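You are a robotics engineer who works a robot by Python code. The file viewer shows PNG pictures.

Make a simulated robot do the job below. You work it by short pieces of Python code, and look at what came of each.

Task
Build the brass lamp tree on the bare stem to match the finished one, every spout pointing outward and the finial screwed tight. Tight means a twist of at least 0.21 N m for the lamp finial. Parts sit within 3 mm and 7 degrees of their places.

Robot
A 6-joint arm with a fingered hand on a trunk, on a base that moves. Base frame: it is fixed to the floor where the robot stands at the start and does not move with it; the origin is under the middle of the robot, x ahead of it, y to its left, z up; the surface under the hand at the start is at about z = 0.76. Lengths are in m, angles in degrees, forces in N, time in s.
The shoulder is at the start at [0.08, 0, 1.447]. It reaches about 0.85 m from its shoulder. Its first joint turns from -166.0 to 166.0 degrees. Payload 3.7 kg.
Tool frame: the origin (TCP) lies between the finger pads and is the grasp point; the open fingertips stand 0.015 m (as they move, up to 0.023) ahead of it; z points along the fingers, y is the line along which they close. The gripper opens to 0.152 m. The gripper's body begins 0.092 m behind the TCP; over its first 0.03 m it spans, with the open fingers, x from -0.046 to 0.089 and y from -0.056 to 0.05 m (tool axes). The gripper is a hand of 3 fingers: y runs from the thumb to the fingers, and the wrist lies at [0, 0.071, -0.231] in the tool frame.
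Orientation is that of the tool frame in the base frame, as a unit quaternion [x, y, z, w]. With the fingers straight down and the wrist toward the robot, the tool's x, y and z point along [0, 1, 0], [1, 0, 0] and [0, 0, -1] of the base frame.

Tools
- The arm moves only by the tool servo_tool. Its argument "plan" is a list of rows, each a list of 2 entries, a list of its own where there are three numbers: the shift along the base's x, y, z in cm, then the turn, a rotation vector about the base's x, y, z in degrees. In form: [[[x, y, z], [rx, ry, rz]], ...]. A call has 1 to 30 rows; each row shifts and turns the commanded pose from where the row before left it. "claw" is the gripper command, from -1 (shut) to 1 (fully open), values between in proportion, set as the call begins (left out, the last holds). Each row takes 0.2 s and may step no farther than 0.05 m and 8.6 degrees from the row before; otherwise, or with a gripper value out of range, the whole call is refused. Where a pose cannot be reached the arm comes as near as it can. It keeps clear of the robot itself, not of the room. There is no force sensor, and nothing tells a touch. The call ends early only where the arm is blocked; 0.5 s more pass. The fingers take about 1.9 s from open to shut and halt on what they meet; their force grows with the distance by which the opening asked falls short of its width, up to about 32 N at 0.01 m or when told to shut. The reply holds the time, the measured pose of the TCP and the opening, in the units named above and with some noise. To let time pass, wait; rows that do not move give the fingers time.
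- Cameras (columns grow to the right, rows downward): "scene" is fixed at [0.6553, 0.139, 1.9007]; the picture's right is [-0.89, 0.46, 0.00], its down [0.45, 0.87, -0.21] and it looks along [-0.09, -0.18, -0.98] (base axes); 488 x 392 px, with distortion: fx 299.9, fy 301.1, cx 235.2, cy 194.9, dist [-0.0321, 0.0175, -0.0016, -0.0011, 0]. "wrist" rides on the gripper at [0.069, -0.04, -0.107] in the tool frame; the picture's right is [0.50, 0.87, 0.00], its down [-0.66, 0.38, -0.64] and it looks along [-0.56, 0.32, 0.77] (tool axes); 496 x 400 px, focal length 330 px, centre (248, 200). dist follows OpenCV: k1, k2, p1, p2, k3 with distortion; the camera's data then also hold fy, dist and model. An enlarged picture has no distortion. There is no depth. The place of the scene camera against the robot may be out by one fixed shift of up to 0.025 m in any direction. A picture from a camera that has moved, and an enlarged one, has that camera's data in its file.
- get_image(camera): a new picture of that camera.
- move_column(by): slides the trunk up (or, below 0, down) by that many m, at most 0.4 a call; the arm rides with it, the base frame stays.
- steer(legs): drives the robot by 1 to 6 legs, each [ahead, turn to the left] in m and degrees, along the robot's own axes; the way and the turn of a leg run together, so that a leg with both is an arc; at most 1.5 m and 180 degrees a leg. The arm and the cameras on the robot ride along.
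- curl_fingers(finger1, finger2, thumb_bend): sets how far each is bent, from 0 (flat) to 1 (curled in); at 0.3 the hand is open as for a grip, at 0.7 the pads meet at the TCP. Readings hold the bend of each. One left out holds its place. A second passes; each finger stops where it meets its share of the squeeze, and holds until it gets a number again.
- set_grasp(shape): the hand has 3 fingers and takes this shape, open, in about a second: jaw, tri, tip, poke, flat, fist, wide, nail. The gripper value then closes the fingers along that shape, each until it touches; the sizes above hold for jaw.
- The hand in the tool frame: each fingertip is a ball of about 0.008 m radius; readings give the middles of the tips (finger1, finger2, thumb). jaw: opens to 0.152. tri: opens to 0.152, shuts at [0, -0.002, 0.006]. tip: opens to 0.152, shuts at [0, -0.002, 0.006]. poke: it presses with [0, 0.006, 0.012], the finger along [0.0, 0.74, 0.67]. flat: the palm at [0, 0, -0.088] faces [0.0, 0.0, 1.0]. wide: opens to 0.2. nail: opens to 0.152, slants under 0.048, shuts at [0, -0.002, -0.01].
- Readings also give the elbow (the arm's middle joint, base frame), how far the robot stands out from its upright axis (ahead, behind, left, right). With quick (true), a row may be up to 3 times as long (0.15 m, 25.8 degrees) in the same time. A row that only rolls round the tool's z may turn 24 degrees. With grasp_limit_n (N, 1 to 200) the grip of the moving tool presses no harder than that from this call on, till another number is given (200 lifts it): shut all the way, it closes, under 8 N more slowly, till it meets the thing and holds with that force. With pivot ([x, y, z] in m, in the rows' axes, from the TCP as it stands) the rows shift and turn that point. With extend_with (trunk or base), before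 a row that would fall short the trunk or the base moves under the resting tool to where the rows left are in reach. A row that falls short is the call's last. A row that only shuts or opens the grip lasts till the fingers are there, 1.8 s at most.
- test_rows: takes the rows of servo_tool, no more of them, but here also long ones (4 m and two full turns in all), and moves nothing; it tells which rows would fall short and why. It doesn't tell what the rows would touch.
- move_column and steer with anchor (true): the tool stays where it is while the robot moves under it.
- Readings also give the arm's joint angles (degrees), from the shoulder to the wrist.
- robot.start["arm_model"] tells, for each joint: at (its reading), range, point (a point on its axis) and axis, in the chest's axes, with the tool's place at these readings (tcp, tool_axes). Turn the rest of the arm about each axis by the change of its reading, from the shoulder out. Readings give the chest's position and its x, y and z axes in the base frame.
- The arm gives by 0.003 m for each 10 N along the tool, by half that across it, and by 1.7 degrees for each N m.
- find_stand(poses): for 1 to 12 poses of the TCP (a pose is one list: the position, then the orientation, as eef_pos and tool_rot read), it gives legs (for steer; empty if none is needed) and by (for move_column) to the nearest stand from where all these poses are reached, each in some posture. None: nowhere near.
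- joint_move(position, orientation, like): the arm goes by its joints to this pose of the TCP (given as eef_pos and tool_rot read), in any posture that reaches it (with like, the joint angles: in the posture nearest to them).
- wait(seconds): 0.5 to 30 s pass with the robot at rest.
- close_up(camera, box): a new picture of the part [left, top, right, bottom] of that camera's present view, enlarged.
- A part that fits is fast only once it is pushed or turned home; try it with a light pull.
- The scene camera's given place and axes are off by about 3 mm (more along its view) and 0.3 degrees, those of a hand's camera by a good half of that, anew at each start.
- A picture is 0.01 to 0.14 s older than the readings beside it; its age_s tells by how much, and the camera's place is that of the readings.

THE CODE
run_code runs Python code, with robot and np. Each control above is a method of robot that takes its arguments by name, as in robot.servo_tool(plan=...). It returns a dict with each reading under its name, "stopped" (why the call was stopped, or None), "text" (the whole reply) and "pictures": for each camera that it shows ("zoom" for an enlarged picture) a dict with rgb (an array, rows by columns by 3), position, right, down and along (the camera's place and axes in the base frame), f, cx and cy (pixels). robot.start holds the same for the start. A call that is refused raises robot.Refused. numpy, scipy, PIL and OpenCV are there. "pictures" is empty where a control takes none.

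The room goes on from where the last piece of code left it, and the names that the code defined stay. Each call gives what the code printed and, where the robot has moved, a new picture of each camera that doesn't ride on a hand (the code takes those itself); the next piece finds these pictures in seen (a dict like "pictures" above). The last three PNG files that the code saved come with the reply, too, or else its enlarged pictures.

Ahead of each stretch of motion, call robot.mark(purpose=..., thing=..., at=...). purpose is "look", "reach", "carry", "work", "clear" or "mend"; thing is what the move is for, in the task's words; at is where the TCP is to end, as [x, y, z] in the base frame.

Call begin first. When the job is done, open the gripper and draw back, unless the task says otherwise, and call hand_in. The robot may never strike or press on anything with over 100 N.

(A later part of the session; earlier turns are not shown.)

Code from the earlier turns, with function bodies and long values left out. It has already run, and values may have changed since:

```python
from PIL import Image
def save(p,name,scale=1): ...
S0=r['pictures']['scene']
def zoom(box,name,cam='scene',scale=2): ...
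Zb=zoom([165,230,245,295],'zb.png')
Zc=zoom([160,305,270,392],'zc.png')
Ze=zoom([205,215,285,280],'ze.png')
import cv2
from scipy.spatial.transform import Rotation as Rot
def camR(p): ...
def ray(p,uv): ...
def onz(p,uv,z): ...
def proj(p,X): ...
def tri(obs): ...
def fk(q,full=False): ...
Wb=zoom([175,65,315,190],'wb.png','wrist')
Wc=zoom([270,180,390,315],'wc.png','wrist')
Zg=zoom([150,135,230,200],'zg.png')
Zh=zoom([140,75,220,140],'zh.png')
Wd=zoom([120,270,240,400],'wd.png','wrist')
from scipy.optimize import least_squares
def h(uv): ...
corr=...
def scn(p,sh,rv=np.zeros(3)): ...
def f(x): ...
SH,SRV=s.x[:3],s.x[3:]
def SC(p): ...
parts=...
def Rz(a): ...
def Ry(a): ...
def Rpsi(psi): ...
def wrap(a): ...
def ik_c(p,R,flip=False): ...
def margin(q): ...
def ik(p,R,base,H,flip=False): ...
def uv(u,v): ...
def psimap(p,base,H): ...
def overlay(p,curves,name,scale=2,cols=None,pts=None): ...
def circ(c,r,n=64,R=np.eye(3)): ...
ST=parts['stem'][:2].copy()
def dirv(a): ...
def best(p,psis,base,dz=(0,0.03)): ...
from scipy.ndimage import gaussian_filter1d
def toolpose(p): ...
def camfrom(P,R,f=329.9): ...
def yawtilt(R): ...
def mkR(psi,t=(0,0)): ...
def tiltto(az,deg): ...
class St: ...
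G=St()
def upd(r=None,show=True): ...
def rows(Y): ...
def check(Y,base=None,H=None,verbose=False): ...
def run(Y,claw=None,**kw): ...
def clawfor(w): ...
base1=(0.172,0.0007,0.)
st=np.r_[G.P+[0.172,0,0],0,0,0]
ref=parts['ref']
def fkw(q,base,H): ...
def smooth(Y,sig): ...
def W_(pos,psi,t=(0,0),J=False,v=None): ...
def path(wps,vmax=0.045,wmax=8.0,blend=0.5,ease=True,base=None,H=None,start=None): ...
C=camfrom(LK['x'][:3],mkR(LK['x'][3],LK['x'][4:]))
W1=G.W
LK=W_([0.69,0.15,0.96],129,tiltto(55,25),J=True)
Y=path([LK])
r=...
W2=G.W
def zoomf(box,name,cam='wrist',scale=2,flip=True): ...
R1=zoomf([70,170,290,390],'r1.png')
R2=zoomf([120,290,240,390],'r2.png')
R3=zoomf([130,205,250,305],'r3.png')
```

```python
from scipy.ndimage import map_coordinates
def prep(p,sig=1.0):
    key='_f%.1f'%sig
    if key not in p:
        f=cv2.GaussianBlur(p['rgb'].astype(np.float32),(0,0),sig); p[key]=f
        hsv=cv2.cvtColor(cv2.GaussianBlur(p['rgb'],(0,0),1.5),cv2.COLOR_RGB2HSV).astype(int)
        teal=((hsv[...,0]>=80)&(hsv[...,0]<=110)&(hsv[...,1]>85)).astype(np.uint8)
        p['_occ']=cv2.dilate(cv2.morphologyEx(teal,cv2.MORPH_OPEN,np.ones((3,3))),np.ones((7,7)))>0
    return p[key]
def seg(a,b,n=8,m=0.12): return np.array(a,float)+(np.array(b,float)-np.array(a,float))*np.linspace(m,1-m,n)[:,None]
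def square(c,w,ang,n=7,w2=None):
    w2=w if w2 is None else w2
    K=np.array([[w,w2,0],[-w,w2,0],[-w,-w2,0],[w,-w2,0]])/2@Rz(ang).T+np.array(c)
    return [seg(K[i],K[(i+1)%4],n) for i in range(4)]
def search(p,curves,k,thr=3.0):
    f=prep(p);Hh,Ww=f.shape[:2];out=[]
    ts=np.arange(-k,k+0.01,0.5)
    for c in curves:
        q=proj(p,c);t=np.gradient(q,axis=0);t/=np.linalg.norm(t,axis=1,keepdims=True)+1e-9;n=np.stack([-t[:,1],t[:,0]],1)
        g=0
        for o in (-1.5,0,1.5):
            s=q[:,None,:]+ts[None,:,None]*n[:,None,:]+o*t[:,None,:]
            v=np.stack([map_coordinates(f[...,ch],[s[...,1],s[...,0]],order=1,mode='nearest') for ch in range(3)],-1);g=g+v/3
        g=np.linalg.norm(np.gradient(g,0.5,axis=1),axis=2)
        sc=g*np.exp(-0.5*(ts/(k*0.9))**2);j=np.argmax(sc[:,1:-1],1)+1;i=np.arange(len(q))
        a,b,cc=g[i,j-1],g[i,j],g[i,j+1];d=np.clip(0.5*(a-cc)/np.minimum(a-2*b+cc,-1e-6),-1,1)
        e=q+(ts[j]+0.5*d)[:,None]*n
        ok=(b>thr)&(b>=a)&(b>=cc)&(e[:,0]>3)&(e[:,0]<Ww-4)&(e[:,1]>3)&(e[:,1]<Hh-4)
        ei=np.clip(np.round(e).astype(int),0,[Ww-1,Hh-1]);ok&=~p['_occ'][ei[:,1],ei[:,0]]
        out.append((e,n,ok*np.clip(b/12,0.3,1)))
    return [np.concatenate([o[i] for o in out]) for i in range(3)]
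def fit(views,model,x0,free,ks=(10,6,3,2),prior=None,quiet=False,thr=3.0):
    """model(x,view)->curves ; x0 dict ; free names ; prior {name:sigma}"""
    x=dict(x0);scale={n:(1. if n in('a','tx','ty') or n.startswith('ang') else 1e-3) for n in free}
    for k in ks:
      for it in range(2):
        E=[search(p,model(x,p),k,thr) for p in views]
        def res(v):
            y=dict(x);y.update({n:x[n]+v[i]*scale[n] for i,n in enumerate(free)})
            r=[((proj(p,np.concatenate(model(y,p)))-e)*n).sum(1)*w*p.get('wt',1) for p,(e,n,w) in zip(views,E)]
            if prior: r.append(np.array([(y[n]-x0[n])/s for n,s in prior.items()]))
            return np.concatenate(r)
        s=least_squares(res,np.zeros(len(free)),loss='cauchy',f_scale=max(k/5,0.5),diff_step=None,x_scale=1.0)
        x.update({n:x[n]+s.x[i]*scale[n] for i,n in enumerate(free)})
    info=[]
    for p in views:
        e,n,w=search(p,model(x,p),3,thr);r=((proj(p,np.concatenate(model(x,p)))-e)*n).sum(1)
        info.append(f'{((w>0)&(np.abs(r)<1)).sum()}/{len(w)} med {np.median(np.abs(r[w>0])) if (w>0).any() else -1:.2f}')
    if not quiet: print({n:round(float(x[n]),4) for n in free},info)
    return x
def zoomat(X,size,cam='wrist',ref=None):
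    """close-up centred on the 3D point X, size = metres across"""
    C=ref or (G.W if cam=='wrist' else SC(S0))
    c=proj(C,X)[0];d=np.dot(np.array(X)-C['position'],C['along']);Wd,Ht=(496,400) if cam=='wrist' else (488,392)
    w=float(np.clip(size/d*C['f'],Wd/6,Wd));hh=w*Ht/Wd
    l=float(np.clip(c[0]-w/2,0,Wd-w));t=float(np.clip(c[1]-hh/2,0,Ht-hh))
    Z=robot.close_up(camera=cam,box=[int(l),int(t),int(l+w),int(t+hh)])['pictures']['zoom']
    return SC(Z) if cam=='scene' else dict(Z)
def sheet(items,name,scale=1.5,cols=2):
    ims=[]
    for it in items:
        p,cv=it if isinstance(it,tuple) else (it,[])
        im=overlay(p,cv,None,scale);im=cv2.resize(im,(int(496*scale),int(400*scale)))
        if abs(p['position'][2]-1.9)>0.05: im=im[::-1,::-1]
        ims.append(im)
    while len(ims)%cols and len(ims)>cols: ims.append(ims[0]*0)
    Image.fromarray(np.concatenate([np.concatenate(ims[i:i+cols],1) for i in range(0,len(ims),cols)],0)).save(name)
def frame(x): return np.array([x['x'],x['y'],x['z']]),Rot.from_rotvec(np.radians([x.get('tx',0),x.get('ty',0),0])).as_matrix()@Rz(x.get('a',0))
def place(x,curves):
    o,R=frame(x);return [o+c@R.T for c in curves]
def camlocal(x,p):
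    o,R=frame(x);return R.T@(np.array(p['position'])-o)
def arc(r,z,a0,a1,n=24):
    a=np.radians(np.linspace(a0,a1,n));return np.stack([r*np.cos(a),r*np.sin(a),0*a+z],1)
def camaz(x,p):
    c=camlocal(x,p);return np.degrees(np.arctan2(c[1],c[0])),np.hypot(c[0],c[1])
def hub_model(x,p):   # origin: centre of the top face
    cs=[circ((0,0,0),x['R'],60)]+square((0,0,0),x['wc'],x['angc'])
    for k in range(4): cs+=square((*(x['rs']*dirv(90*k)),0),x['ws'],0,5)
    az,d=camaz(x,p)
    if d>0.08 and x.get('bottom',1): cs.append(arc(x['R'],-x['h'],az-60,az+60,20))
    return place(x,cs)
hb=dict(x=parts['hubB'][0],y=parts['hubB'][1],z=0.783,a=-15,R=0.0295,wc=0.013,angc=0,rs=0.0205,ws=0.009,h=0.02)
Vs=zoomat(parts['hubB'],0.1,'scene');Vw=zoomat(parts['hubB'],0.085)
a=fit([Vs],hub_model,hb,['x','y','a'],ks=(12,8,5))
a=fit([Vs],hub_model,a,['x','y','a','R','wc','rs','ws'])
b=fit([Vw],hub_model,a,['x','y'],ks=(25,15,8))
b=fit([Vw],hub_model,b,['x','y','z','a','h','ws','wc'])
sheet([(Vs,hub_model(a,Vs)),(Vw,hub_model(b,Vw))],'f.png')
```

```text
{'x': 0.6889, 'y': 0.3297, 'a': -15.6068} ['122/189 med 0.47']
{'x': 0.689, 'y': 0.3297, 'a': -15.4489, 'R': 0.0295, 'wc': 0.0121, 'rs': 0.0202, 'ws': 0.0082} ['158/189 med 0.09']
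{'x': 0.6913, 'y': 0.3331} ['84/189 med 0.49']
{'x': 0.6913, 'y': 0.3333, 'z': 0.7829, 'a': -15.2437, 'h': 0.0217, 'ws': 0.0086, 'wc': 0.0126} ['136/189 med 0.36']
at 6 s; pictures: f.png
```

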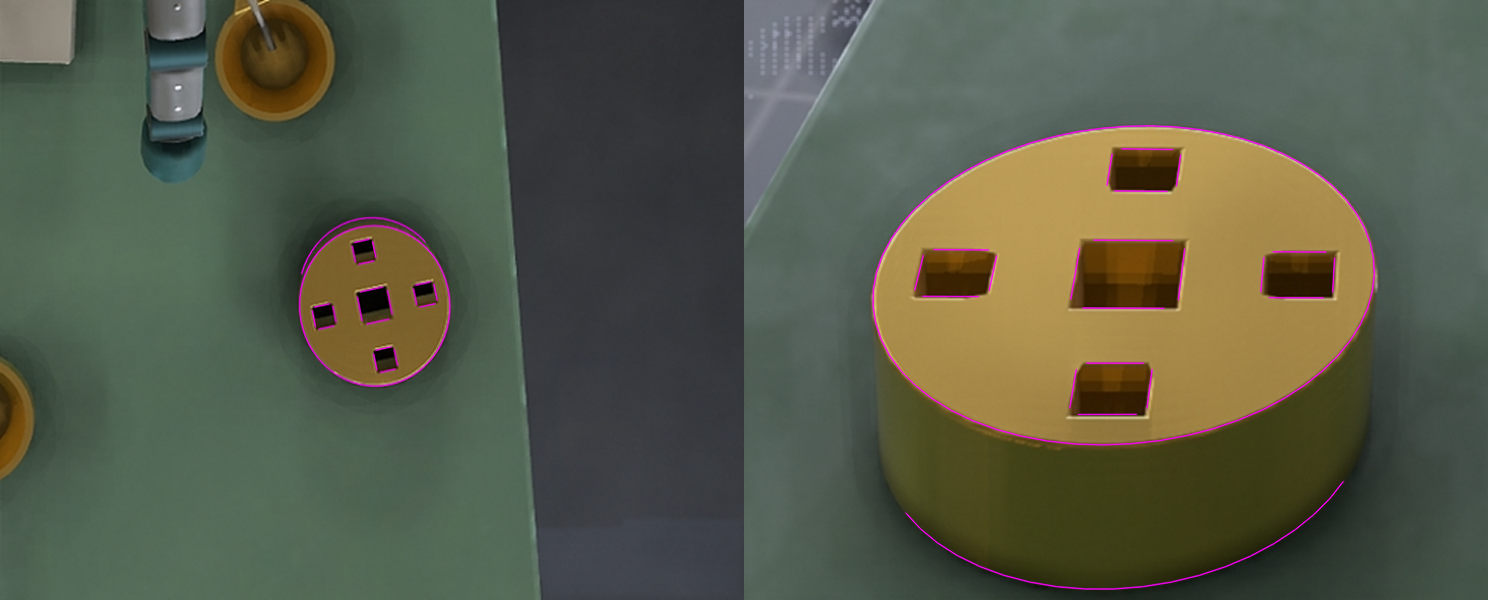

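```python
def cup_model(x,p):   # origin: centre of the rim, local x = spout
    cs=[arc(x['R'],0,32,328,50),arc(x['Ri'],0,25,335,44)]
    if x.get('spout',1):
        tip=np.array([x['tip'],0,x['tz']]);b=np.array([x['bx'],x['by'],0])
        cs+=[seg(b,tip,10,0.15),seg(b*[1,-1,1],tip,10,0.15)]
    return place(x,cs)
CUP=dict(R=0.0238,Ri=0.0208,tip=0.0385,tz=0.001,bx=0.0215,by=0.0085)
tips={'cup1':(Zh,(400,454)),'cup2':(Zg,(278,208)),'cup3':(Zg,(316,389)),'cup4':(Zg,(585,445)),'cup6':(Ze,(582,597)),'cup7':(Zb,(831,577)),'cup8':(Zc,(305,260))}
cups={}
for k,(Z,t) in tips.items():
    d=onz(SC(Z),h(t),0.797)-parts[k];cups[k]=dict(CUP,x=parts[k][0],y=parts[k][1],z=0.796,a=np.degrees(np.arctan2(d[1],d[0])));print(k,np.hypot(*d[:2]).round(4),round(cups[k]['a'],1))
d=onz(Wb,h((509,75)),0.797)-parts['cup5'];cups['cup5']=dict(CUP,x=parts['cup5'][0],y=parts['cup5'][1],z=0.796,a=np.degrees(np.arctan2(d[1],d[0])));print(d,cups['cup5']['a'])
SV={k:zoomat([c['x'],c['y'],c['z']],0.1,'scene') for k,c in cups.items()}
for k in sorted(cups): 
    c=fit([SV[k]],cup_model,cups[k],['x','y','a'],ks=(5,3),quiet=True);print(k,end=' ');cups[k]=fit([SV[k]],cup_model,c,['x','y','a','R','Ri'],ks=(3,2))
V7=zoomat(parts['cup7'],0.085);V8=zoomat(parts['cup8'],0.085);VspB=zoomat(parts['spB']-[0,0,0.035],0.11)
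c5=fit([Wb],cup_model,cups['cup5'],['x','y','a','R','Ri','tip','bx','by'],ks=(6,4,3))
sheet([(SV['cup5'],cup_model(cups['cup5'],0)),(Wb,cup_model(c5,0)),(V7,cup_model(cups['cup7'],0)),(V8,cup_model(cups['cup8'],0))],'f.png')
sheet([VspB,zoomat(parts['finial'],0.1,'scene')],'g.png')
```

```text
cup1 0.038 129.8
cup2 0.038 130.4
cup3 0.0384 170.7
cup4 0.0371 132.8
cup6 0.0382 152.2
cup7 0.0369 -95.3
cup8 0.0382 3.8
[0.0058 0.0362 0.001 ] 80.85828509717695
cup1 {'x': 0.6306, 'y': -0.5179, 'a': 129.26, 'R': 0.0234, 'Ri': 0.0205} ['109/114 med 0.07']
cup2 {'x': 0.7003, 'y': -0.3658, 'a': 130.4026, 'R': 0.0235, 'Ri': 0.0205} ['100/114 med 0.06']
cup3 {'x': 0.7278, 'y': -0.2826, 'a': 170.3562, 'R': 0.0235, 'Ri': 0.0205} ['109/114 med 0.06']
cup4 {'x': 0.6469, 'y': -0.2487, 'a': 131.1826, 'R': 0.0235, 'Ri': 0.0205} ['107/114 med 0.08']
cup5 {'x': 0.5101, 'y': -0.185, 'a': 82.1244, 'R': 0.0235, 'Ri': 0.0205} ['105/114 med 0.07']
cup6 {'x': 0.6284, 'y': 0.163, 'a': 151.6593, 'R': 0.0235, 'Ri': 0.0205} ['63/114 med 0.08']
cup7 {'x': 0.6813, 'y': 0.2286, 'a': -95.1309, 'R': 0.0236, 'Ri': 0.0206} ['110/114 med 0.07']
cup8 {'x': 0.8454, 'y': 0.2942, 'a': 2.0657, 'R': 0.0236, 'Ri': 0.0206} ['104/114 med 0.10']
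{'x': 0.5093, 'y': -0.1856, 'a': 82.0983, 'R': 0.0235, 'Ri': 0.0205, 'tip': 0.0383, 'bx': 0.0304, 'by': 0.0039} ['101/114 med 0.08']
at 6 s; pictures: f.png, g.png
```

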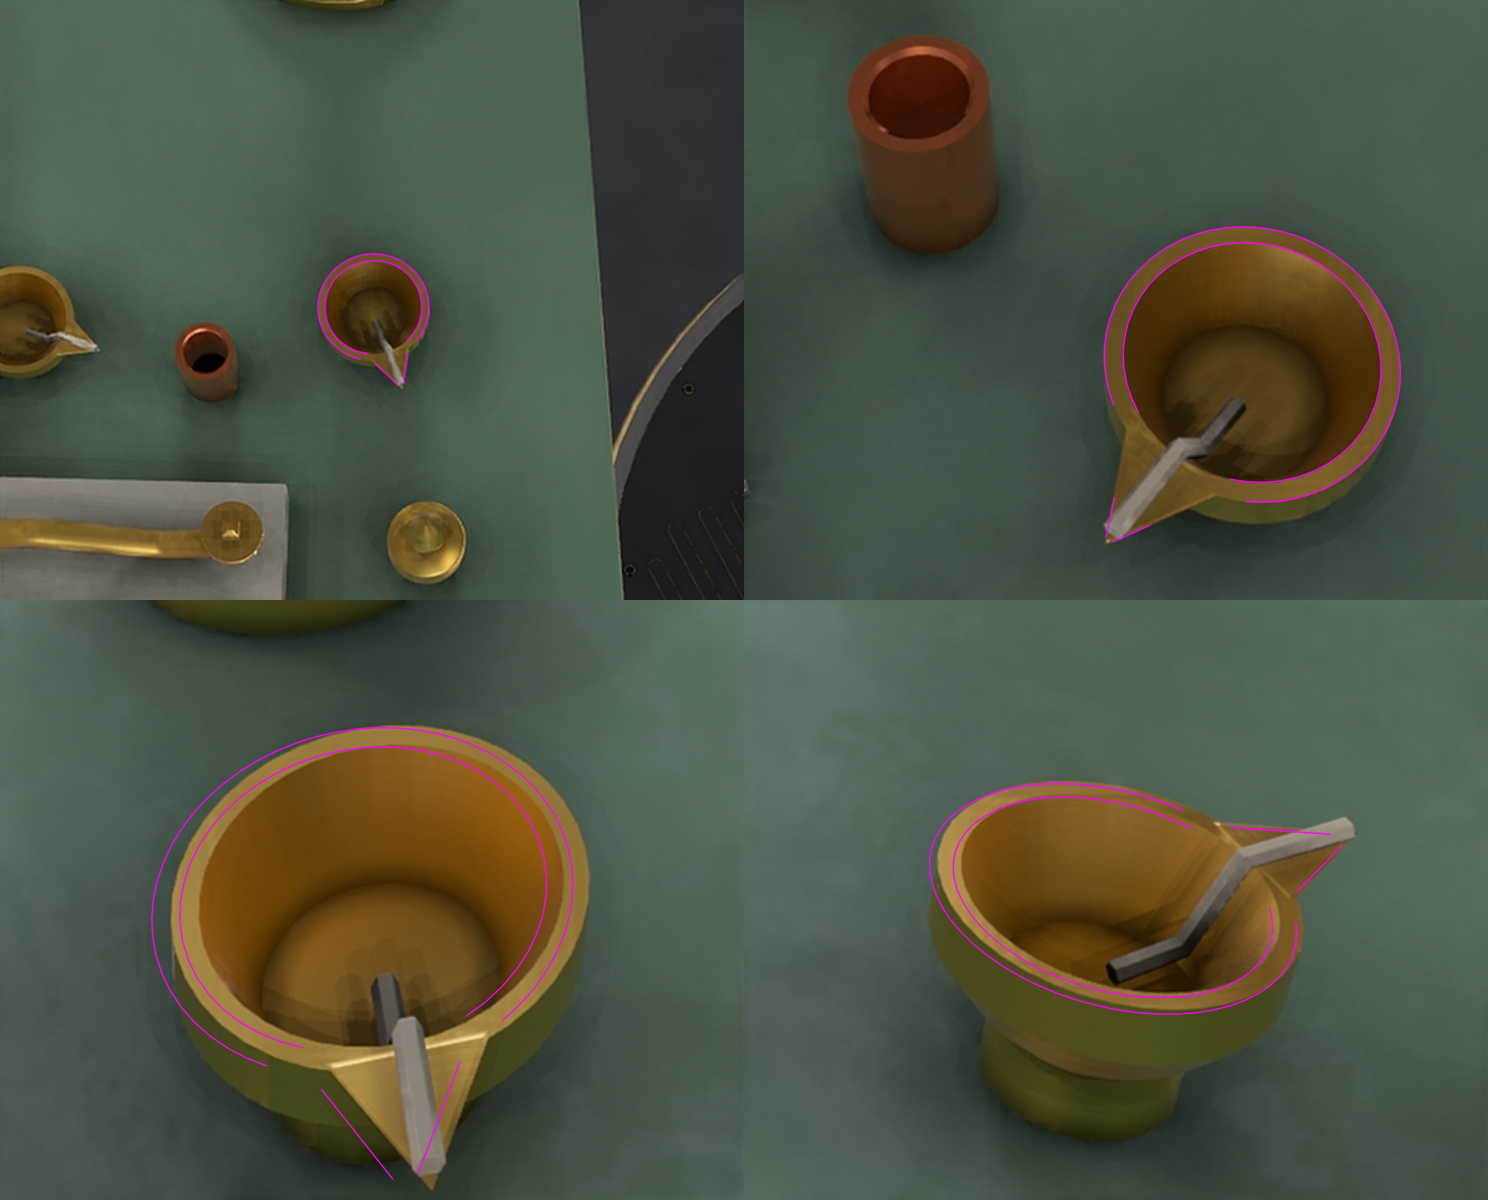

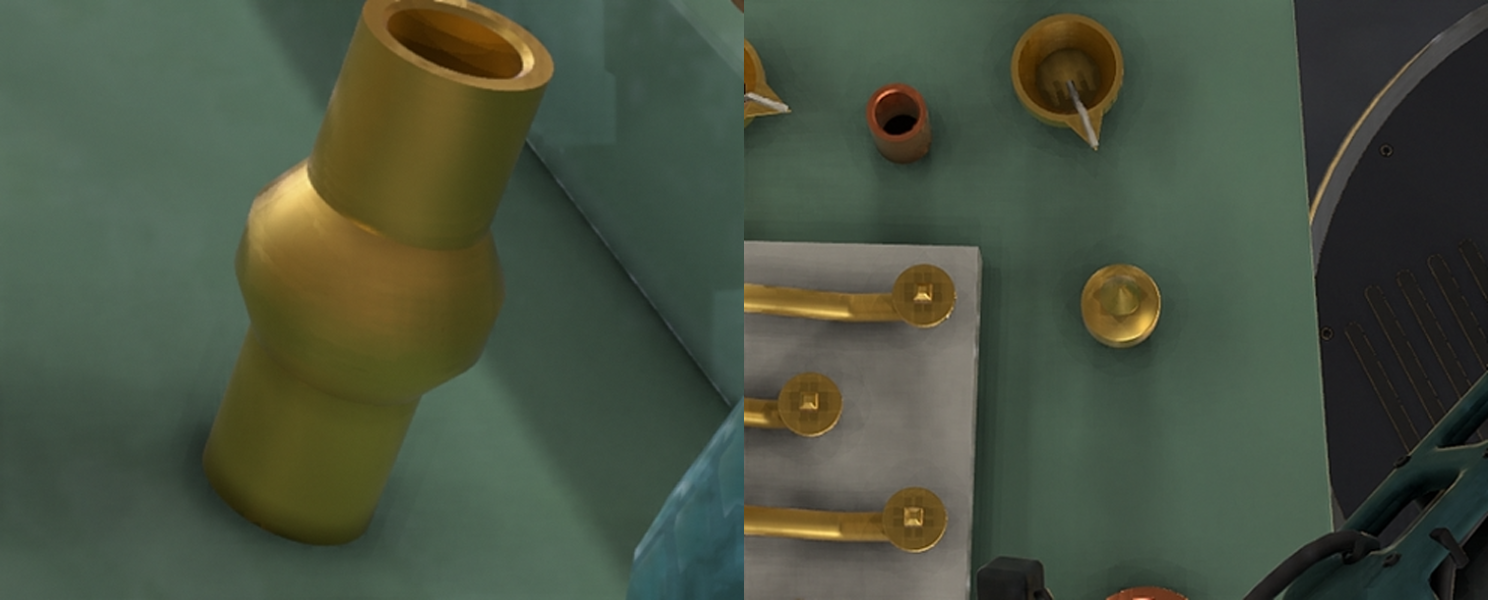

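```python
CUP=dict(R=0.0235,Ri=0.0205,tip=0.0383,tz=0.001,bx=0.022,by=0.0081)
for k in cups: cups[k].update(CUP)
OBS=[]   # (stop, object, point in the camera frame, camera position, camera axes, sigma across, sigma along)
def rawcam(p):
    if 'raw' in p: return p['raw']
    if abs(p['position'][2]-1.9)<0.05: return np.array(S0['position']),camR(S0)
    return np.array(p['position']),camR(p)
def addobs(stop,name,p,X,sl=0.0002,sr=0.001):
    Xc=(np.array(X)-p['position'])@camR(p);o,R=rawcam(p);OBS.append((stop,name,Xc,o,R,sl,sr))
def xyz(x): return np.array([x['x'],x['y'],x['z']])
for k in cups:
    c=fit([SV[k]],cup_model,cups[k],['x','y','a'],ks=(3,2),quiet=True);cups[k]=c;addobs('S',k,SV[k],xyz(c),0.0002,0.05)
addobs('S','hubB',Vs,xyz(a),0.0002,0.05)
def fit3(V,model,x0,ks=(25,15,8),extra=['a']):
    c=fit([V],model,x0,['x','y'],ks=ks,quiet=True);return fit([V],model,c,['x','y','z']+extra,ks=(6,4,3,2))
WV={}
for st_,k,V in [(0,'cup5',Wb),(0,'cup4',Wc),(0,'cup3',Wc),(0,'cup2',Wc),(0,'cup1',Wd),(2,'cup7',V7),(2,'cup8',V8)]:
    print(k,xyz(cups[k]),end=' ')
    x0=dict(cups[k])
    if k=='cup7': x0['x']+=0.002
    c=fit3(V,cup_model,x0,ks=(8,5));WV[k]=(V,c);d=np.linalg.norm(xyz(c)-V['position']);addobs(st_,k,V,xyz(c),0.0002,0.005*d)
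addobs(2,'hubB',Vw,xyz(b),0.0002,0.0015)
for i,((A,ua),(B,ub)) in enumerate(corr):
    if i in (0,1,2,3,7,8):
        X,_=tri([(SC(A),ua),(B,ub)])
        for st_,V,u in (('S',SC(A),ua),(0,B,ub)):
            o,d=ray(V,u);addobs(st_,f'pt{i}',V,o+d*np.dot(X-o,d),0.0005,0.05)
def BA(show=True,sp=0.0005,sa=0.0012):
    names=sorted({o[1] for o in OBS});stops=sorted({o[0] for o in OBS if o[0]!='S'})
    X0={n:np.mean([o[3]+o[4]@o[2]+(SH if o[0]=='S' else 0) for o in OBS if o[1]==n],0) for n in names}
    def unpack(v):
        X={n:X0[n]+v[12+3*i:15+3*i] for i,n in enumerate(names)};k=12+3*len(names)
        return v[:6],v[6:12],X,{s:v[k+6*i:k+6*i+6] for i,s in enumerate(stops)}
    def res(v,det=False):
        sc,wm,X,D=unpack(v);r=[];rr=[]
        for st_,n,Xc,o,R,sl,sr in OBS:
            if st_=='S': o2=o+sc[:3];R2=Rot.from_rotvec(sc[3:]).as_matrix()@R
            else: o2=o+R@wm[:3]+D[st_][:3];R2=Rot.from_rotvec(D[st_][3:]).as_matrix()@R@Rot.from_rotvec(wm[3:]).as_matrix()
            e=(X[n]-o2)@R2-Xc;u=Xc/np.linalg.norm(Xc);al=e@u;r+=list((e-al*u)/sl)+[al/sr];rr.append((st_,n,round(np.linalg.norm(e-al*u)*1e3,2),round(al*1e3,2)))
        if det: return rr
        zc=[X[n][2] for n in names if n.startswith('cup')];r+=list((np.array(zc)-np.mean(zc))/0.0001)
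        r+=list(sc[:3]/0.015)+list(sc[3:]/0.005)+list(wm[:3]/0.0018)+list(wm[3:]/0.003)
        for s in stops: r+=list(D[s][:3]/sp)+list(D[s][3:]/sa)
        return np.array(r)
    s=least_squares(res,np.zeros(12+3*len(names)+6*len(stops)),x_scale=1e-3,loss='soft_l1',f_scale=2)
    sc,wm,X,D=unpack(s.x);cov=np.linalg.inv(s.jac.T@s.jac);sd=np.sqrt(np.diag(cov))
    if show:
        print('scene',sc,'+-',sd[:6]);print('wrist',wm,'+-',sd[6:12])
        for k in stops: print('stop',k,(D[k][:3]*1e3).round(2),np.degrees(D[k][3:]).round(3))
        print([r for r in res(s.x,True) if r[2]>0.3 or (r[0]!='S' and abs(r[3])>1.5)],'cost',s.cost)
    return sc,wm,X,D
sc,wm,XB,D=BA()
for k,v in XB.items(): print(k,v)
```

```text
cup5 [ 0.5101 -0.1849  0.796 ] {'x': 0.5093, 'y': -0.1857, 'z': 0.7958, 'a': 82.4986} ['93/114 med 0.09']
cup4 [ 0.6469 -0.2487  0.796 ] {'x': 0.6458, 'y': -0.2487, 'z': 0.7959, 'a': 131.4341} ['103/114 med 0.10']
cup3 [ 0.7278 -0.2826  0.796 ] {'x': 0.7268, 'y': -0.2825, 'z': 0.7958, 'a': 171.2338} ['95/114 med 0.10']
cup2 [ 0.7003 -0.3658  0.796 ] {'x': 0.6993, 'y': -0.3657, 'z': 0.7961, 'a': 130.5043} ['95/114 med 0.12']
cup1 [ 0.6305 -0.5179  0.796 ] {'x': 0.6301, 'y': -0.5179, 'z': 0.7962, 'a': 129.5977} ['92/114 med 0.13']
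cup7 [0.6813 0.2286 0.796 ] {'x': 0.6833, 'y': 0.2283, 'z': 0.796, 'a': -94.5369} ['105/114 med 0.12']
cup8 [0.8454 0.2942 0.796 ] {'x': 0.8467, 'y': 0.2945, 'z': 0.7961, 'a': 1.7996} ['95/114 med 0.11']
scene [-0.0126 -0.007   0.0022 -0.0004  0.002   0.0039] +- [0.0045 0.0036 0.0031 0.0032 0.004  0.0028]
wrist [ 0.0016 -0.     -0.0003  0.0007 -0.      0.0017] +- [0.0008 0.0014 0.0012 0.0019 0.0023 0.0022]
stop 0 [ 0.07  0.06 -0.17] [ 0.013 -0.008 -0.001]
stop 2 [-0.06 -0.05  0.17] [ 0.003  0.    -0.011]
[(2, 'hubB', np.float64(0.05), np.float64(-4.61)), ('S', 'pt0', np.float64(0.32), np.float64(-1.99)), (0, 'pt0', np.float64(0.32), np.float64(-1.62)), ('S', 'pt2', np.float64(0.33), np.float64(-2.54)), (0, 'pt2', np.float64(0.33), np.float64(-2.11))] cost 7.672985053428489
cup1 [ 0.6312 -0.5173  0.7954]
cup2 [ 0.7009 -0.3651  0.7954]
cup3 [ 0.7284 -0.2818  0.7954]
cup4 [ 0.6475 -0.2479  0.7954]
cup5 [ 0.5107 -0.1844  0.7954]
cup6 [0.6287 0.1638 0.7954]
cup7 [0.6816 0.2293 0.7954]
cup8 [0.8455 0.2951 0.7954]
hubB [0.6889 0.33   0.7858]
pt0 [ 0.6069 -0.1171  0.8296]
pt1 [ 0.7154 -0.2077  0.7901]
pt2 [ 0.5772 -0.1325  0.7912]
pt3 [ 0.5829 -0.1974  0.801 ]
pt7 [ 0.6363 -0.6406  0.7661]
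pt8 [ 0.6364 -0.641   0.8141]
at 6 s; pictures: none, as the robot has not moved
```

```python
SH,SRV=sc[:3].copy(),sc[3:].copy();WM=wm.copy()
def WC(p):
    if 'raw' in p: return p
    q=dict(p);R=camR(p);q['raw']=(np.array(p['position']),R);q['position']=np.array(p['position'])+R@WM[:3]
    R2=R@Rot.from_rotvec(WM[3:]).as_matrix();q['right'],q['down'],q['along']=R2.T;return q
def zoomat(X,size,cam='wrist'):
    C=WC(G.W) if cam=='wrist' else SC(S0)
    c=proj(C,X)[0];d=np.dot(np.array(X)-C['position'],C['along']);Wd,Ht=(496,400) if cam=='wrist' else (488,392)
    w=float(np.clip(size/d*C['f'],Wd/6,Wd));hh=w*Ht/Wd
    l=float(np.clip(c[0]-w/2,0,Wd-w));t=float(np.clip(c[1]-hh/2,0,Ht-hh))
    Z=robot.close_up(camera=cam,box=[int(l),int(t),int(l+w),int(t+hh)])['pictures']['zoom']
    return SC(Z) if cam=='scene' else WC(Z)
def hf(uv): return h((991-uv[0],799-uv[1]))
def base_model(x,p):
    az,d=camaz(x,p)
    if p['position'][2]>1.8: return place(x,[arc(x['R'],0,az+60,az+300,70)])
    return place(x,[arc(x['R'],0,az+100,az+130,12),arc(x['R'],0,az-130,az-100,12),arc(x['R'],-0.005,az-70,az+70,30)])
Vst=zoomat([*ST,0.85],0.2,'scene')
bs=fit([Vst],base_model,dict(x=ST[0]+0.0008,y=ST[1]+0.0008,z=0.7685,R=0.074),['x','y','R'],ks=(6,4,3))
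Vr=zoomat([ref[0]-0.03,ref[1]-0.06,0.77],0.2,'scene')
br=fit([Vr,WC(R1)],base_model,dict(x=ref[0],y=ref[1],z=0.7685,R=bs['R']),['x','y'],ks=(30,15,8,4))
RA=np.array([br['x'],br['y']])
def onaxis(p,uv,A):
    o,d=ray(p,uv);t=np.dot(A-o[:2],d[:2])/np.dot(d[:2],d[:2]);X=o+t*d;return round(X[2],4),round(float(d[0]*(X[1]-A[1])-d[1]*(X[0]-A[0]))/np.hypot(*d[:2]),4)
for nm,Z,u in [('tip',R2,(640,51)),('flame wide L',R2,(575,160)),('flame wide R',R2,(666,165)),('neck',R2,(580,190)),('body top L',R2,(515,226)),('body top R',R2,(690,240)),('body bot L',R2,(504,298)),('body bot R',R2,(681,316)),('neck top L',R2,(519,334)),('fin bot L',R2,(503,420)),('fin bot R',R2,(634,433)),
 ('hubC top L',R2,(384,605)),('hubC top R',R2,(680,641)),('hubC bot L',R2,(365,715)),('hubC bot R',R2,(660,750)),('hubB top L',R3,(376,441)),('hubB bot L',R3,(363,530)),('bulge L',R3,(462,258)),('bulge R',R3,(638,265))]:
    print(nm,onaxis(WC(Z),hf(u),RA))
sheet([(Vst,base_model(bs,Vst)),(Vr,base_model(br,Vr)),(WC(R1),base_model(br,R1))],'f.png',scale=1.2,cols=3)
R4=zoomf([70,225,170,305],'r4.png');R5=zoomf([85,295,185,375],'r5.png')
```

```text
{'x': 0.4258, 'y': -0.3899, 'R': 0.0736} ['60/70 med 0.11']
{'x': 0.9581, 'y': 0.5024} ['7/70 med 0.24', '24/54 med 0.20']
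tip (np.float64(1.0684), np.float64(0.0003))
flame wide L (np.float64(1.05), np.float64(0.0082))
flame wide R (np.float64(1.0508), np.float64(-0.0082))
neck (np.float64(1.0453), np.float64(0.0063))
body top L (np.float64(1.0382), np.float64(0.0168))
body top R (np.float64(1.0391), np.float64(-0.0152))
body bot L (np.float64(1.026), np.float64(0.0165))
body bot R (np.float64(1.0264), np.float64(-0.0163))
neck top L (np.float64(1.0202), np.float64(0.0125))
fin bot L (np.float64(1.0051), np.float64(0.0126))
fin bot R (np.float64(1.0056), np.float64(-0.0121))
hubC top L (np.float64(0.9692), np.float64(0.0291))
hubC top R (np.float64(0.9699), np.float64(-0.0287))
hubC bot L (np.float64(0.948), np.float64(0.0292))
hubC bot R (np.float64(0.9492), np.float64(-0.0294))
hubB top L (np.float64(0.8629), np.float64(0.0293))
hubB bot L (np.float64(0.8427), np.float64(0.0289))
bulge L (np.float64(0.9042), np.float64(0.018))
bulge R (np.float64(0.9082), np.float64(-0.0176))
at 6 s; pictures: f.png, r4.png, r5.png
```

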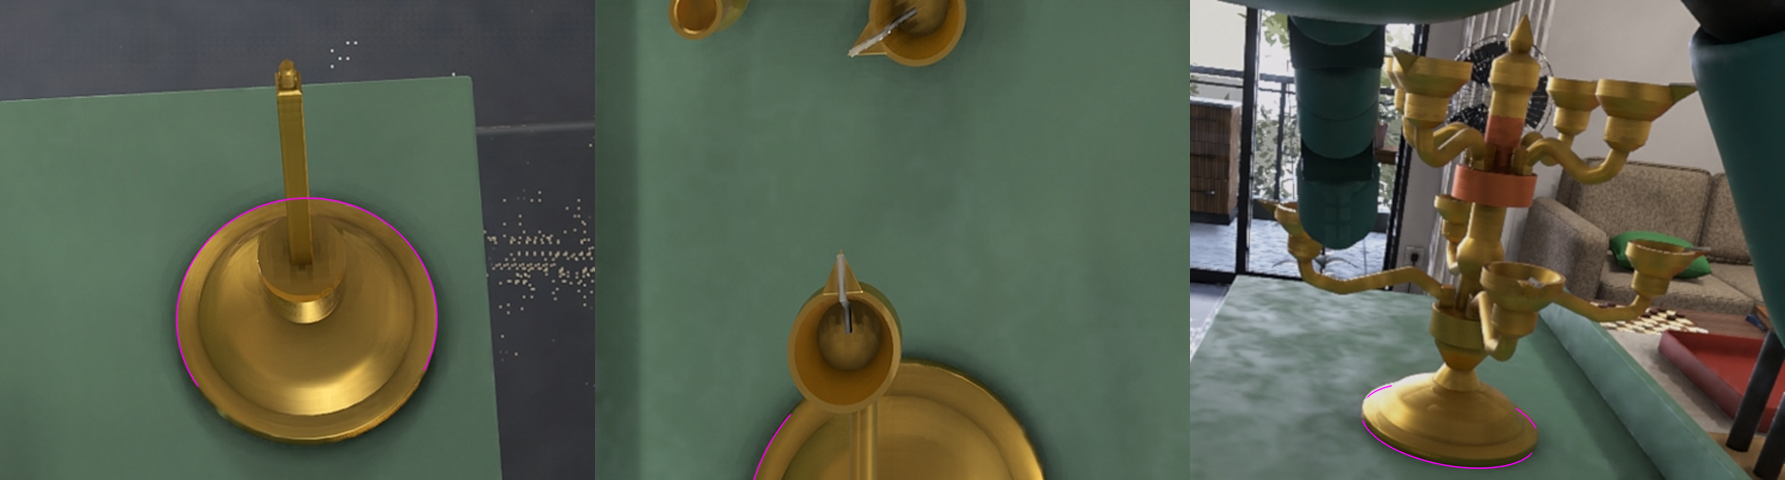

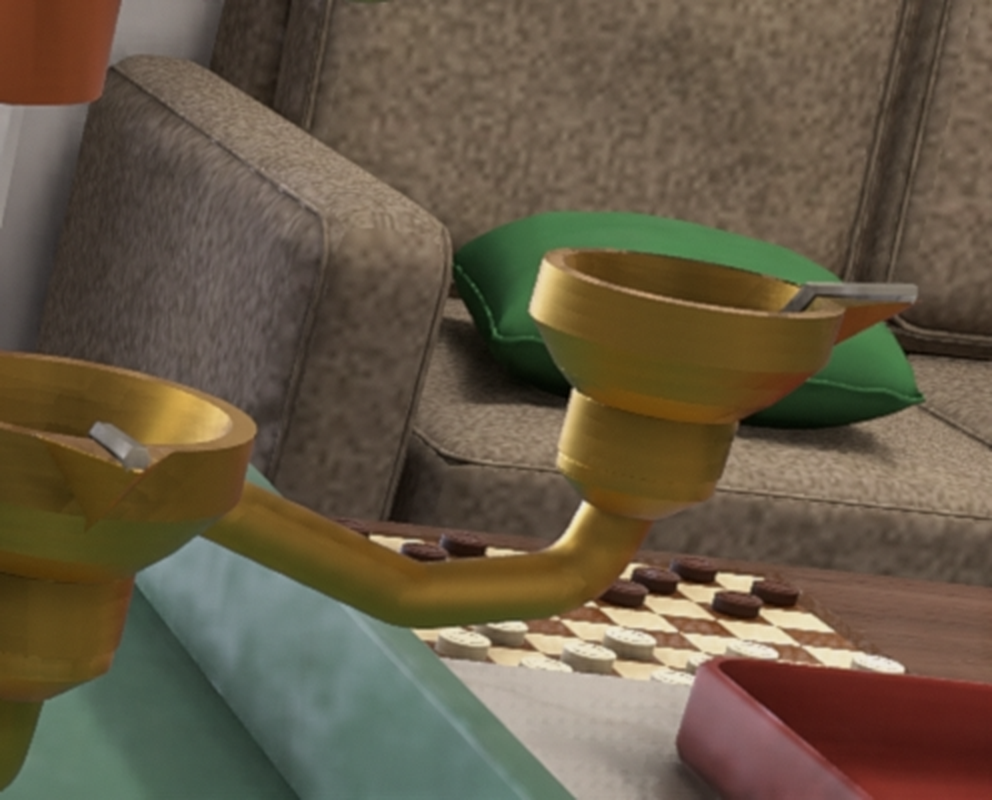

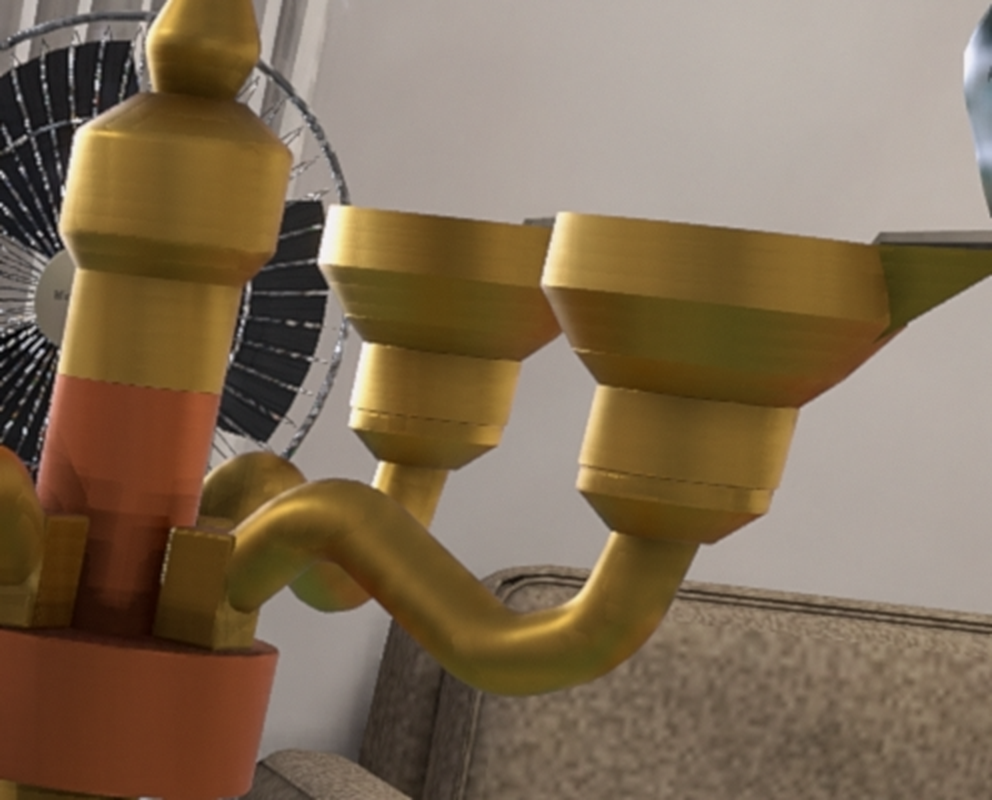

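```python
def onplane(p,uv,A,al):
    o,d=ray(p,uv);n=np.r_[dirv(al+90),0];t=((np.r_[A,0]-o)@n)/(d@n);X=o+t*d;return np.array([(X[:2]-A)@dirv(al),X[2]])
rc=fit([Vr],cup_model,dict(CUP,x=onz(SC(Zc),h((300,621)),0.93)[0],y=onz(SC(Zc),h((300,621)),0.93)[1],z=0.93,a=-113),['x','y','z','a'],ks=(8,5,3,2))
d=xyz(rc)[:2]-RA;print(np.hypot(*d),np.degrees(np.arctan2(d[1],d[0])))
A0=rc['a']+90
print('long left');  [print(onplane(WC(R3),hf(u),RA,A0+180)) for u in [(432,367),(405,395),(300,325),(35,372)]]
[print(onplane(WC(R1),hf(u),RA,A0+180)) for u in [(365,458),(243,478),(205,465),(190,440)]]
print('long right'); [print(onplane(WC(R4),hf(u),RA,A0)) for u in [(225,505),(410,595),(410,565),(405,626),(560,585),(600,555),(618,515),(560,462),(717,487),(543,256),(843,308)]]
print('short'); [print(onplane(WC(R5),hf(u),RA,A0-45)) for u in [(215,533),(205,640),(240,580),(290,530),(335,515),(335,479),(375,540),(470,630),(520,655),(520,695),(590,632),(630,590),(655,540),(677,478),(725,232),(718,310),(700,397)]]
```

```text
{'x': 0.9033, 'y': 0.3774, 'z': 0.9343, 'a': -113.4211} ['105/114 med 0.08']
0.1364101518514418 -113.68292730993201
long left
[0.0205 0.8814]
[0.0252 0.8747]
[0.0495 0.8872]
[0.1036 0.871 ]
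[0.0515 0.8861]
[0.1065 0.8704]
[0.1247 0.8746]
[0.1326 0.8855]
long right
[0.0658 0.8828]
[0.1011 0.8707]
[0.0997 0.876 ]
[0.1017 0.8652]
[0.1262 0.8753]
[0.1314 0.8813]
[0.1324 0.8885]
[0.1201 0.8964]
[0.1476 0.8951]
[0.1077 0.93  ]
[0.1591 0.927 ]
short
[0.0183 0.9862]
[0.0204 0.9708]
[0.0243 0.9802]
[0.031  0.9884]
[0.038  0.9915]
[0.0367 0.9964]
[0.0454 0.9891]
[0.0637 0.9793]
[0.0723 0.9773]
[0.0738 0.972 ]
[0.0819 0.982 ]
[0.0862 0.9883]
[0.0879 0.9952]
[0.0887 1.0034]
[0.0865 1.0341]
[0.0883 1.0247]
[0.089  1.0138]
at 6 s; pictures: none, as the robot has not moved
```

```python
def go(wps,claw=None,force=False,run_kw={},**kw):
    Y=path(wps,**kw)
    ok=check(Y)
    if not ok and not force: raise RuntimeError('path not ok')
    return run(Y,claw,**run_kw)
def column(by):
    r=robot.move_column(by=float(by));upd(r);return r
HB=XB['hubB'].copy()
robot.mark(purpose='reach',thing='brass hub',at=[HB[0],HB[1],0.793])
go([W_([HB[0],HB[1],0.955],170,J=True)],claw=clawfor(0.09))
column(-0.115);print(G.last['fingertips'])
V=zoomat(HB,0.09)
b2=fit3(V,hub_model,dict(a,x=HB[0],y=HB[1],z=HB[2],h=0.022,R=0.0293,wc=0.0125,ws=0.0085),ks=(12,8))
sheet([WC(G.W),(V,hub_model(b2,V))],'f.png')
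```

```text
rows 8 min margin 36.9 end margin 42.1 max joint step 6.5 max tilt 25.0
t=7.9 P=[0.6874 0.3326 0.954 ] eef=[0.6877, 0.3318, 0.9531] psi=170.16 tilt=[-0.11  0.22] w=0.0891 H=1.4471 base=[ 0.172  -0.0004 -0.275 ] q=[-43.6, 38.7, 0.0, 54.9, -33.1, -70.6, -122.1] stopped=None
t=9.8 P=[0.688  0.3331 0.839 ] eef=[0.6879, 0.3319, 0.8389] psi=169.99 tilt=[-0.04  0.26] w=0.0892 H=1.3316 base=[ 0.1731 -0.001  -0.275 ] q=[-43.5, 38.7, 0.0, 55.3, -33.0, -70.9, -122.2] stopped=None
[[0.0453, 0.0268, 0.0059], [-0.0462, 0.0269, 0.0071], [0.0002, -0.053, 0.006]]
Traceback (most recent call last):
  File "code22", line 13, in <module>
    b2=fit3(V,hub_model,dict(a,x=HB[0],y=HB[1],z=HB[2],h=0.022,R=0.0293,wc=0.0125,ws=0.0085),ks=(12,8))
  File "code19", line 15, in fit3
    c=fit([V],model,x0,['x','y'],ks=ks,quiet=True);return fit([V],model,c,['x','y','z']+extra,ks=(6,4,3,2))
                                                          ~~~^^^^^^^^^^^^^^^^^^^^^^^^^^^^^^^^^^^^^^^^^^^^^^
  File "code17", line 43, in fit
    s=least_squares(res,np.zeros(len(free)),loss='cauchy',f_scale=max(k/5,0.5),diff_step=None,x_scale=1.0)
  File "code17", line 40, in res
    r=[((proj(p,np.concatenate(model(y,p)))-e)*n).sum(1)*w*p.get('wt',1) for p,(e,n,w) in zip(views,E)]
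         ~~~~~~~~~~~~~~~~~~~~~~~~~~~~~~~~~~^~
ValueError: operands could not be broadcast together with shapes (189,2) (169,2)
at 10 s; pictures: scene, 062_zoom.png
```

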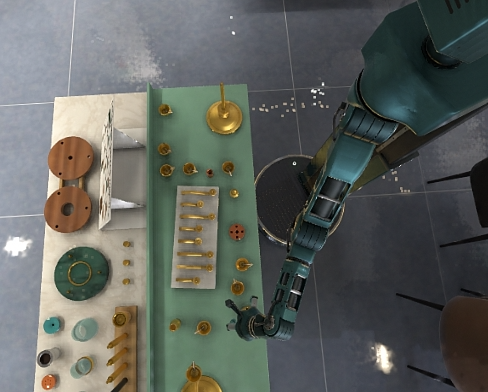

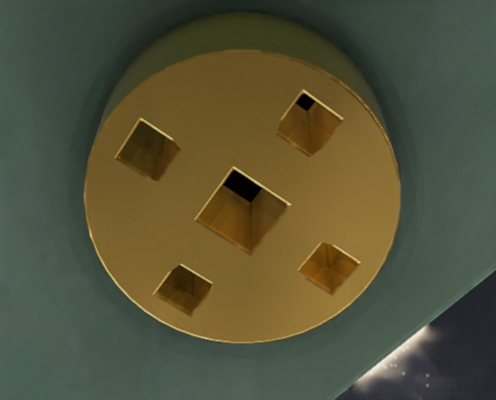

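```python
def hub_model(x,p):   # origin: centre of the top face
    cs=[circ((0,0,0),x['R'],60)]+square((0,0,0),x['wc'],x['angc'])
    for k in range(4): cs+=square((*(x['rs']*dirv(90*k)),0),x['ws'],0,5)
    az,d=camaz(x,p)
    if p['position'][2]<1.8 and x.get('bottom',1): cs.append(arc(x['R'],-x['h'],az-50,az+50,20))
    return place(x,cs)
b2=fit3(V,hub_model,dict(a,x=HB[0],y=HB[1],z=HB[2],h=0.022,R=0.0293,wc=0.0125,ws=0.0085),ks=(12,8),extra=['a','wc','ws','rs','h'])
print(HB)
Vw2=WC(Vw)
b3=fit([V,Vw2],hub_model,b2,['x','y','z','a','R','wc','ws','rs','h'])
sheet([WC(G.W),(V,hub_model(b2,V))],'f.png')
```

```text
{'x': 0.6891, 'y': 0.334, 'z': 0.7829, 'a': -15.3384, 'wc': 0.0123, 'ws': 0.0084, 'rs': 0.0202, 'h': 0.021} ['120/189 med 0.13']
[0.6889 0.33   0.7858]
{'x': 0.6896, 'y': 0.3344, 'z': 0.7821, 'a': -15.2561, 'R': 0.0295, 'wc': 0.0127, 'ws': 0.0087, 'rs': 0.0204, 'h': 0.0219} ['64/189 med 0.43', '132/189 med 0.33']
at 10 s; pictures: f.png
```

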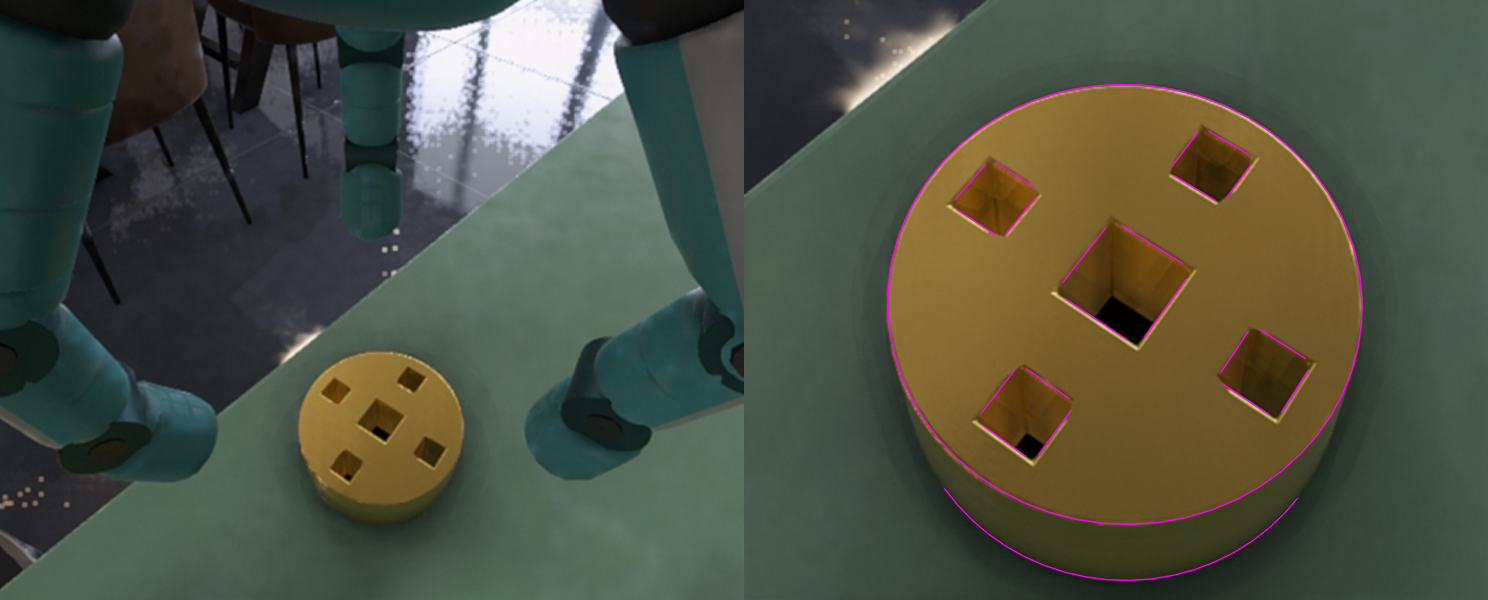

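```python
addobs(4,'hubB',V,xyz(b2),0.0002,0.003)
sc,wm,XB,D=BA(sp=0.001)
print(XB['hubB'])
tgt=np.array([0.689,0.333,0.7825])
go([W_(tgt,170)],vmax=0.025)
def grip(claw=-1,n=1,**kw):
    r=robot.servo_tool(plan=[[[0,0,0],[0,0,0]]]*n,claw=float(claw),**kw);upd(r);print('tips',r['fingertips'],'bend',r['bend']);return r
grip()
V=zoomat(HB,0.09)
b4=fit3(V,hub_model,dict(b2,bottom=0),ks=(25,12,8))
def inhand(x,P=None,R=None):
    P=G.P if P is None else P;R=G.R if R is None else R
    o,Rx=frame(x);return R.T@(o-P),R.T@Rx
print(inhand(b4))
sheet([WC(G.W),(V,hub_model(b4,V))],'f.png')
```

```text
scene [-0.0128 -0.0074  0.0022  0.0009  0.0017  0.0043] +- [0.0045 0.0037 0.0032 0.0033 0.004  0.0028]
wrist [ 0.0019 -0.0011  0.0003  0.0005  0.0005  0.0017] +- [0.0009 0.0014 0.0013 0.0019 0.0022 0.0023]
stop 0 [ 0.02  0.27 -0.45] [ 0.011 -0.009  0.002]
stop 2 [0.22 0.52 0.43] [ 0.01  -0.004 -0.014]
stop 4 [-0.19 -0.79  0.01] [-0.01   0.003  0.003]
[(2, 'cup7', np.float64(0.12), np.float64(1.55)), (2, 'cup8', np.float64(0.03), np.float64(1.53)), (2, 'hubB', np.float64(0.07), np.float64(-3.79)), ('S', 'pt0', np.float64(0.33), np.float64(-0.98)), (0, 'pt0', np.float64(0.32), np.float64(-1.61)), ('S', 'pt2', np.float64(0.32), np.float64(-1.59)), (0, 'pt2', np.float64(0.31), np.float64(-2.16)), (4, 'hubB', np.float64(0.03), np.float64(-2.94))] cost 9.062446207096897
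[0.689  0.3314 0.7844]
rows 4 min margin 21.2 end margin 21.2 max joint step 6.6 max tilt 0.3
t=10.9 P=[0.6888 0.331  0.7828] eef=[0.6912, 0.3311, 0.783] psi=170.00 tilt=[ 0.13 -0.23] w=0.0892 H=1.3316 base=[ 0.1731 -0.0008 -0.275 ] q=[-43.4, 42.1, 0.0, 35.8, -37.9, -57.3, -111.7] stopped=None
t=12.8 P=[0.6891 0.3315 0.7832] eef=[0.6896, 0.3308, 0.7831] psi=169.97 tilt=[ 0.09 -0.18] w=0.0554 H=1.3316 base=[ 0.1729 -0.001  -0.275 ] q=[-43.4, 41.9, 0.0, 36.1, -37.8, -57.5, -111.8] stopped=None
tips [[0.0287, 0.0158, 0.006], [-0.0336, 0.0199, 0.0064], [0.0001, -0.0356, 0.0053]] bend [0.57, 0.54, 0.55]
{'x': 0.6889, 'y': 0.3337, 'z': 0.7832, 'a': -15.3248} ['95/169 med 0.11']
(array([-0.0022,  0.0006,  0.    ]), array([[ 0.0922, -0.9957, -0.0021],
       [-0.9957, -0.0922, -0.0028],
       [ 0.0026,  0.0024, -1.    ]]))
at 13 s; pictures: scene, f.png
```

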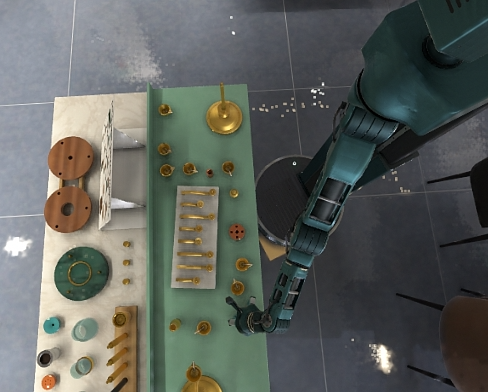

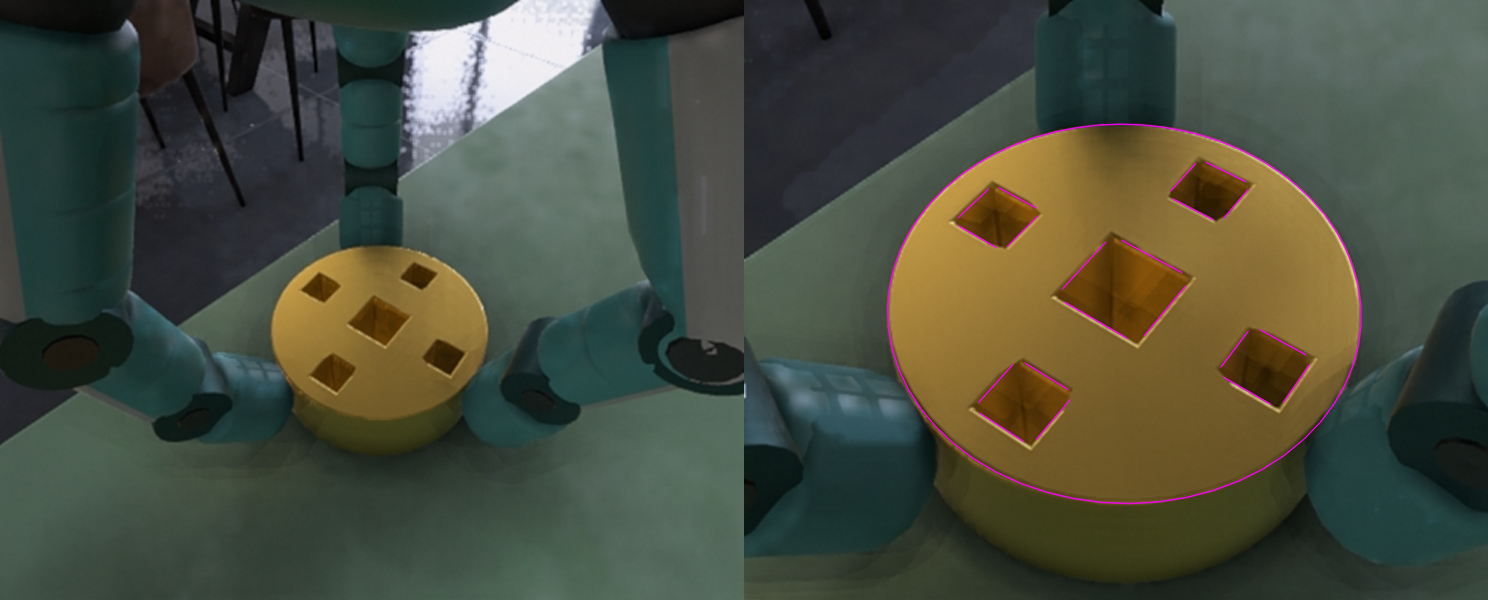

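```python
zoom([235,200,345,290],'f.png',scale=1.5);
```

```text
at 13 s; pictures: f.png
```

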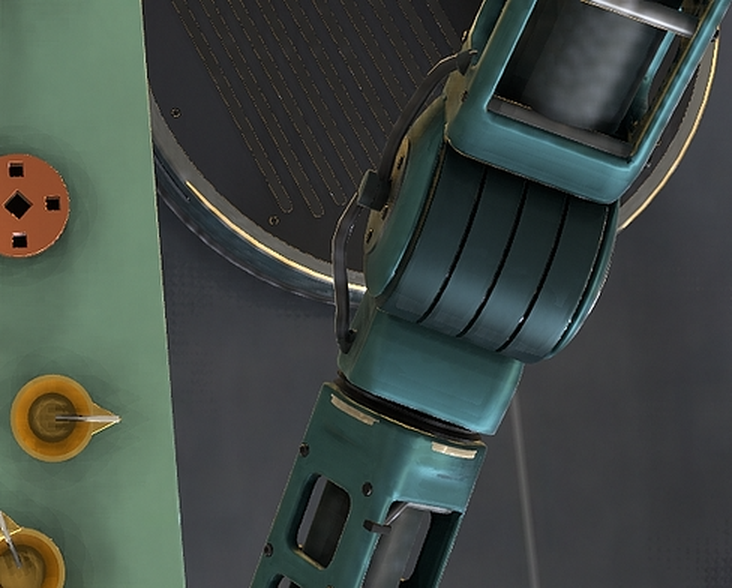

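```python
A=seen['scene']['rgb'][200:290,235:345];B=robot.get_image(camera='scene')['pictures']['scene']['rgb'][200:290,235:345]
Image.fromarray(np.concatenate([A,B],1)).resize((880,360),Image.LANCZOS).save('f.png')
```

```text
at 13 s; pictures: f.png
```

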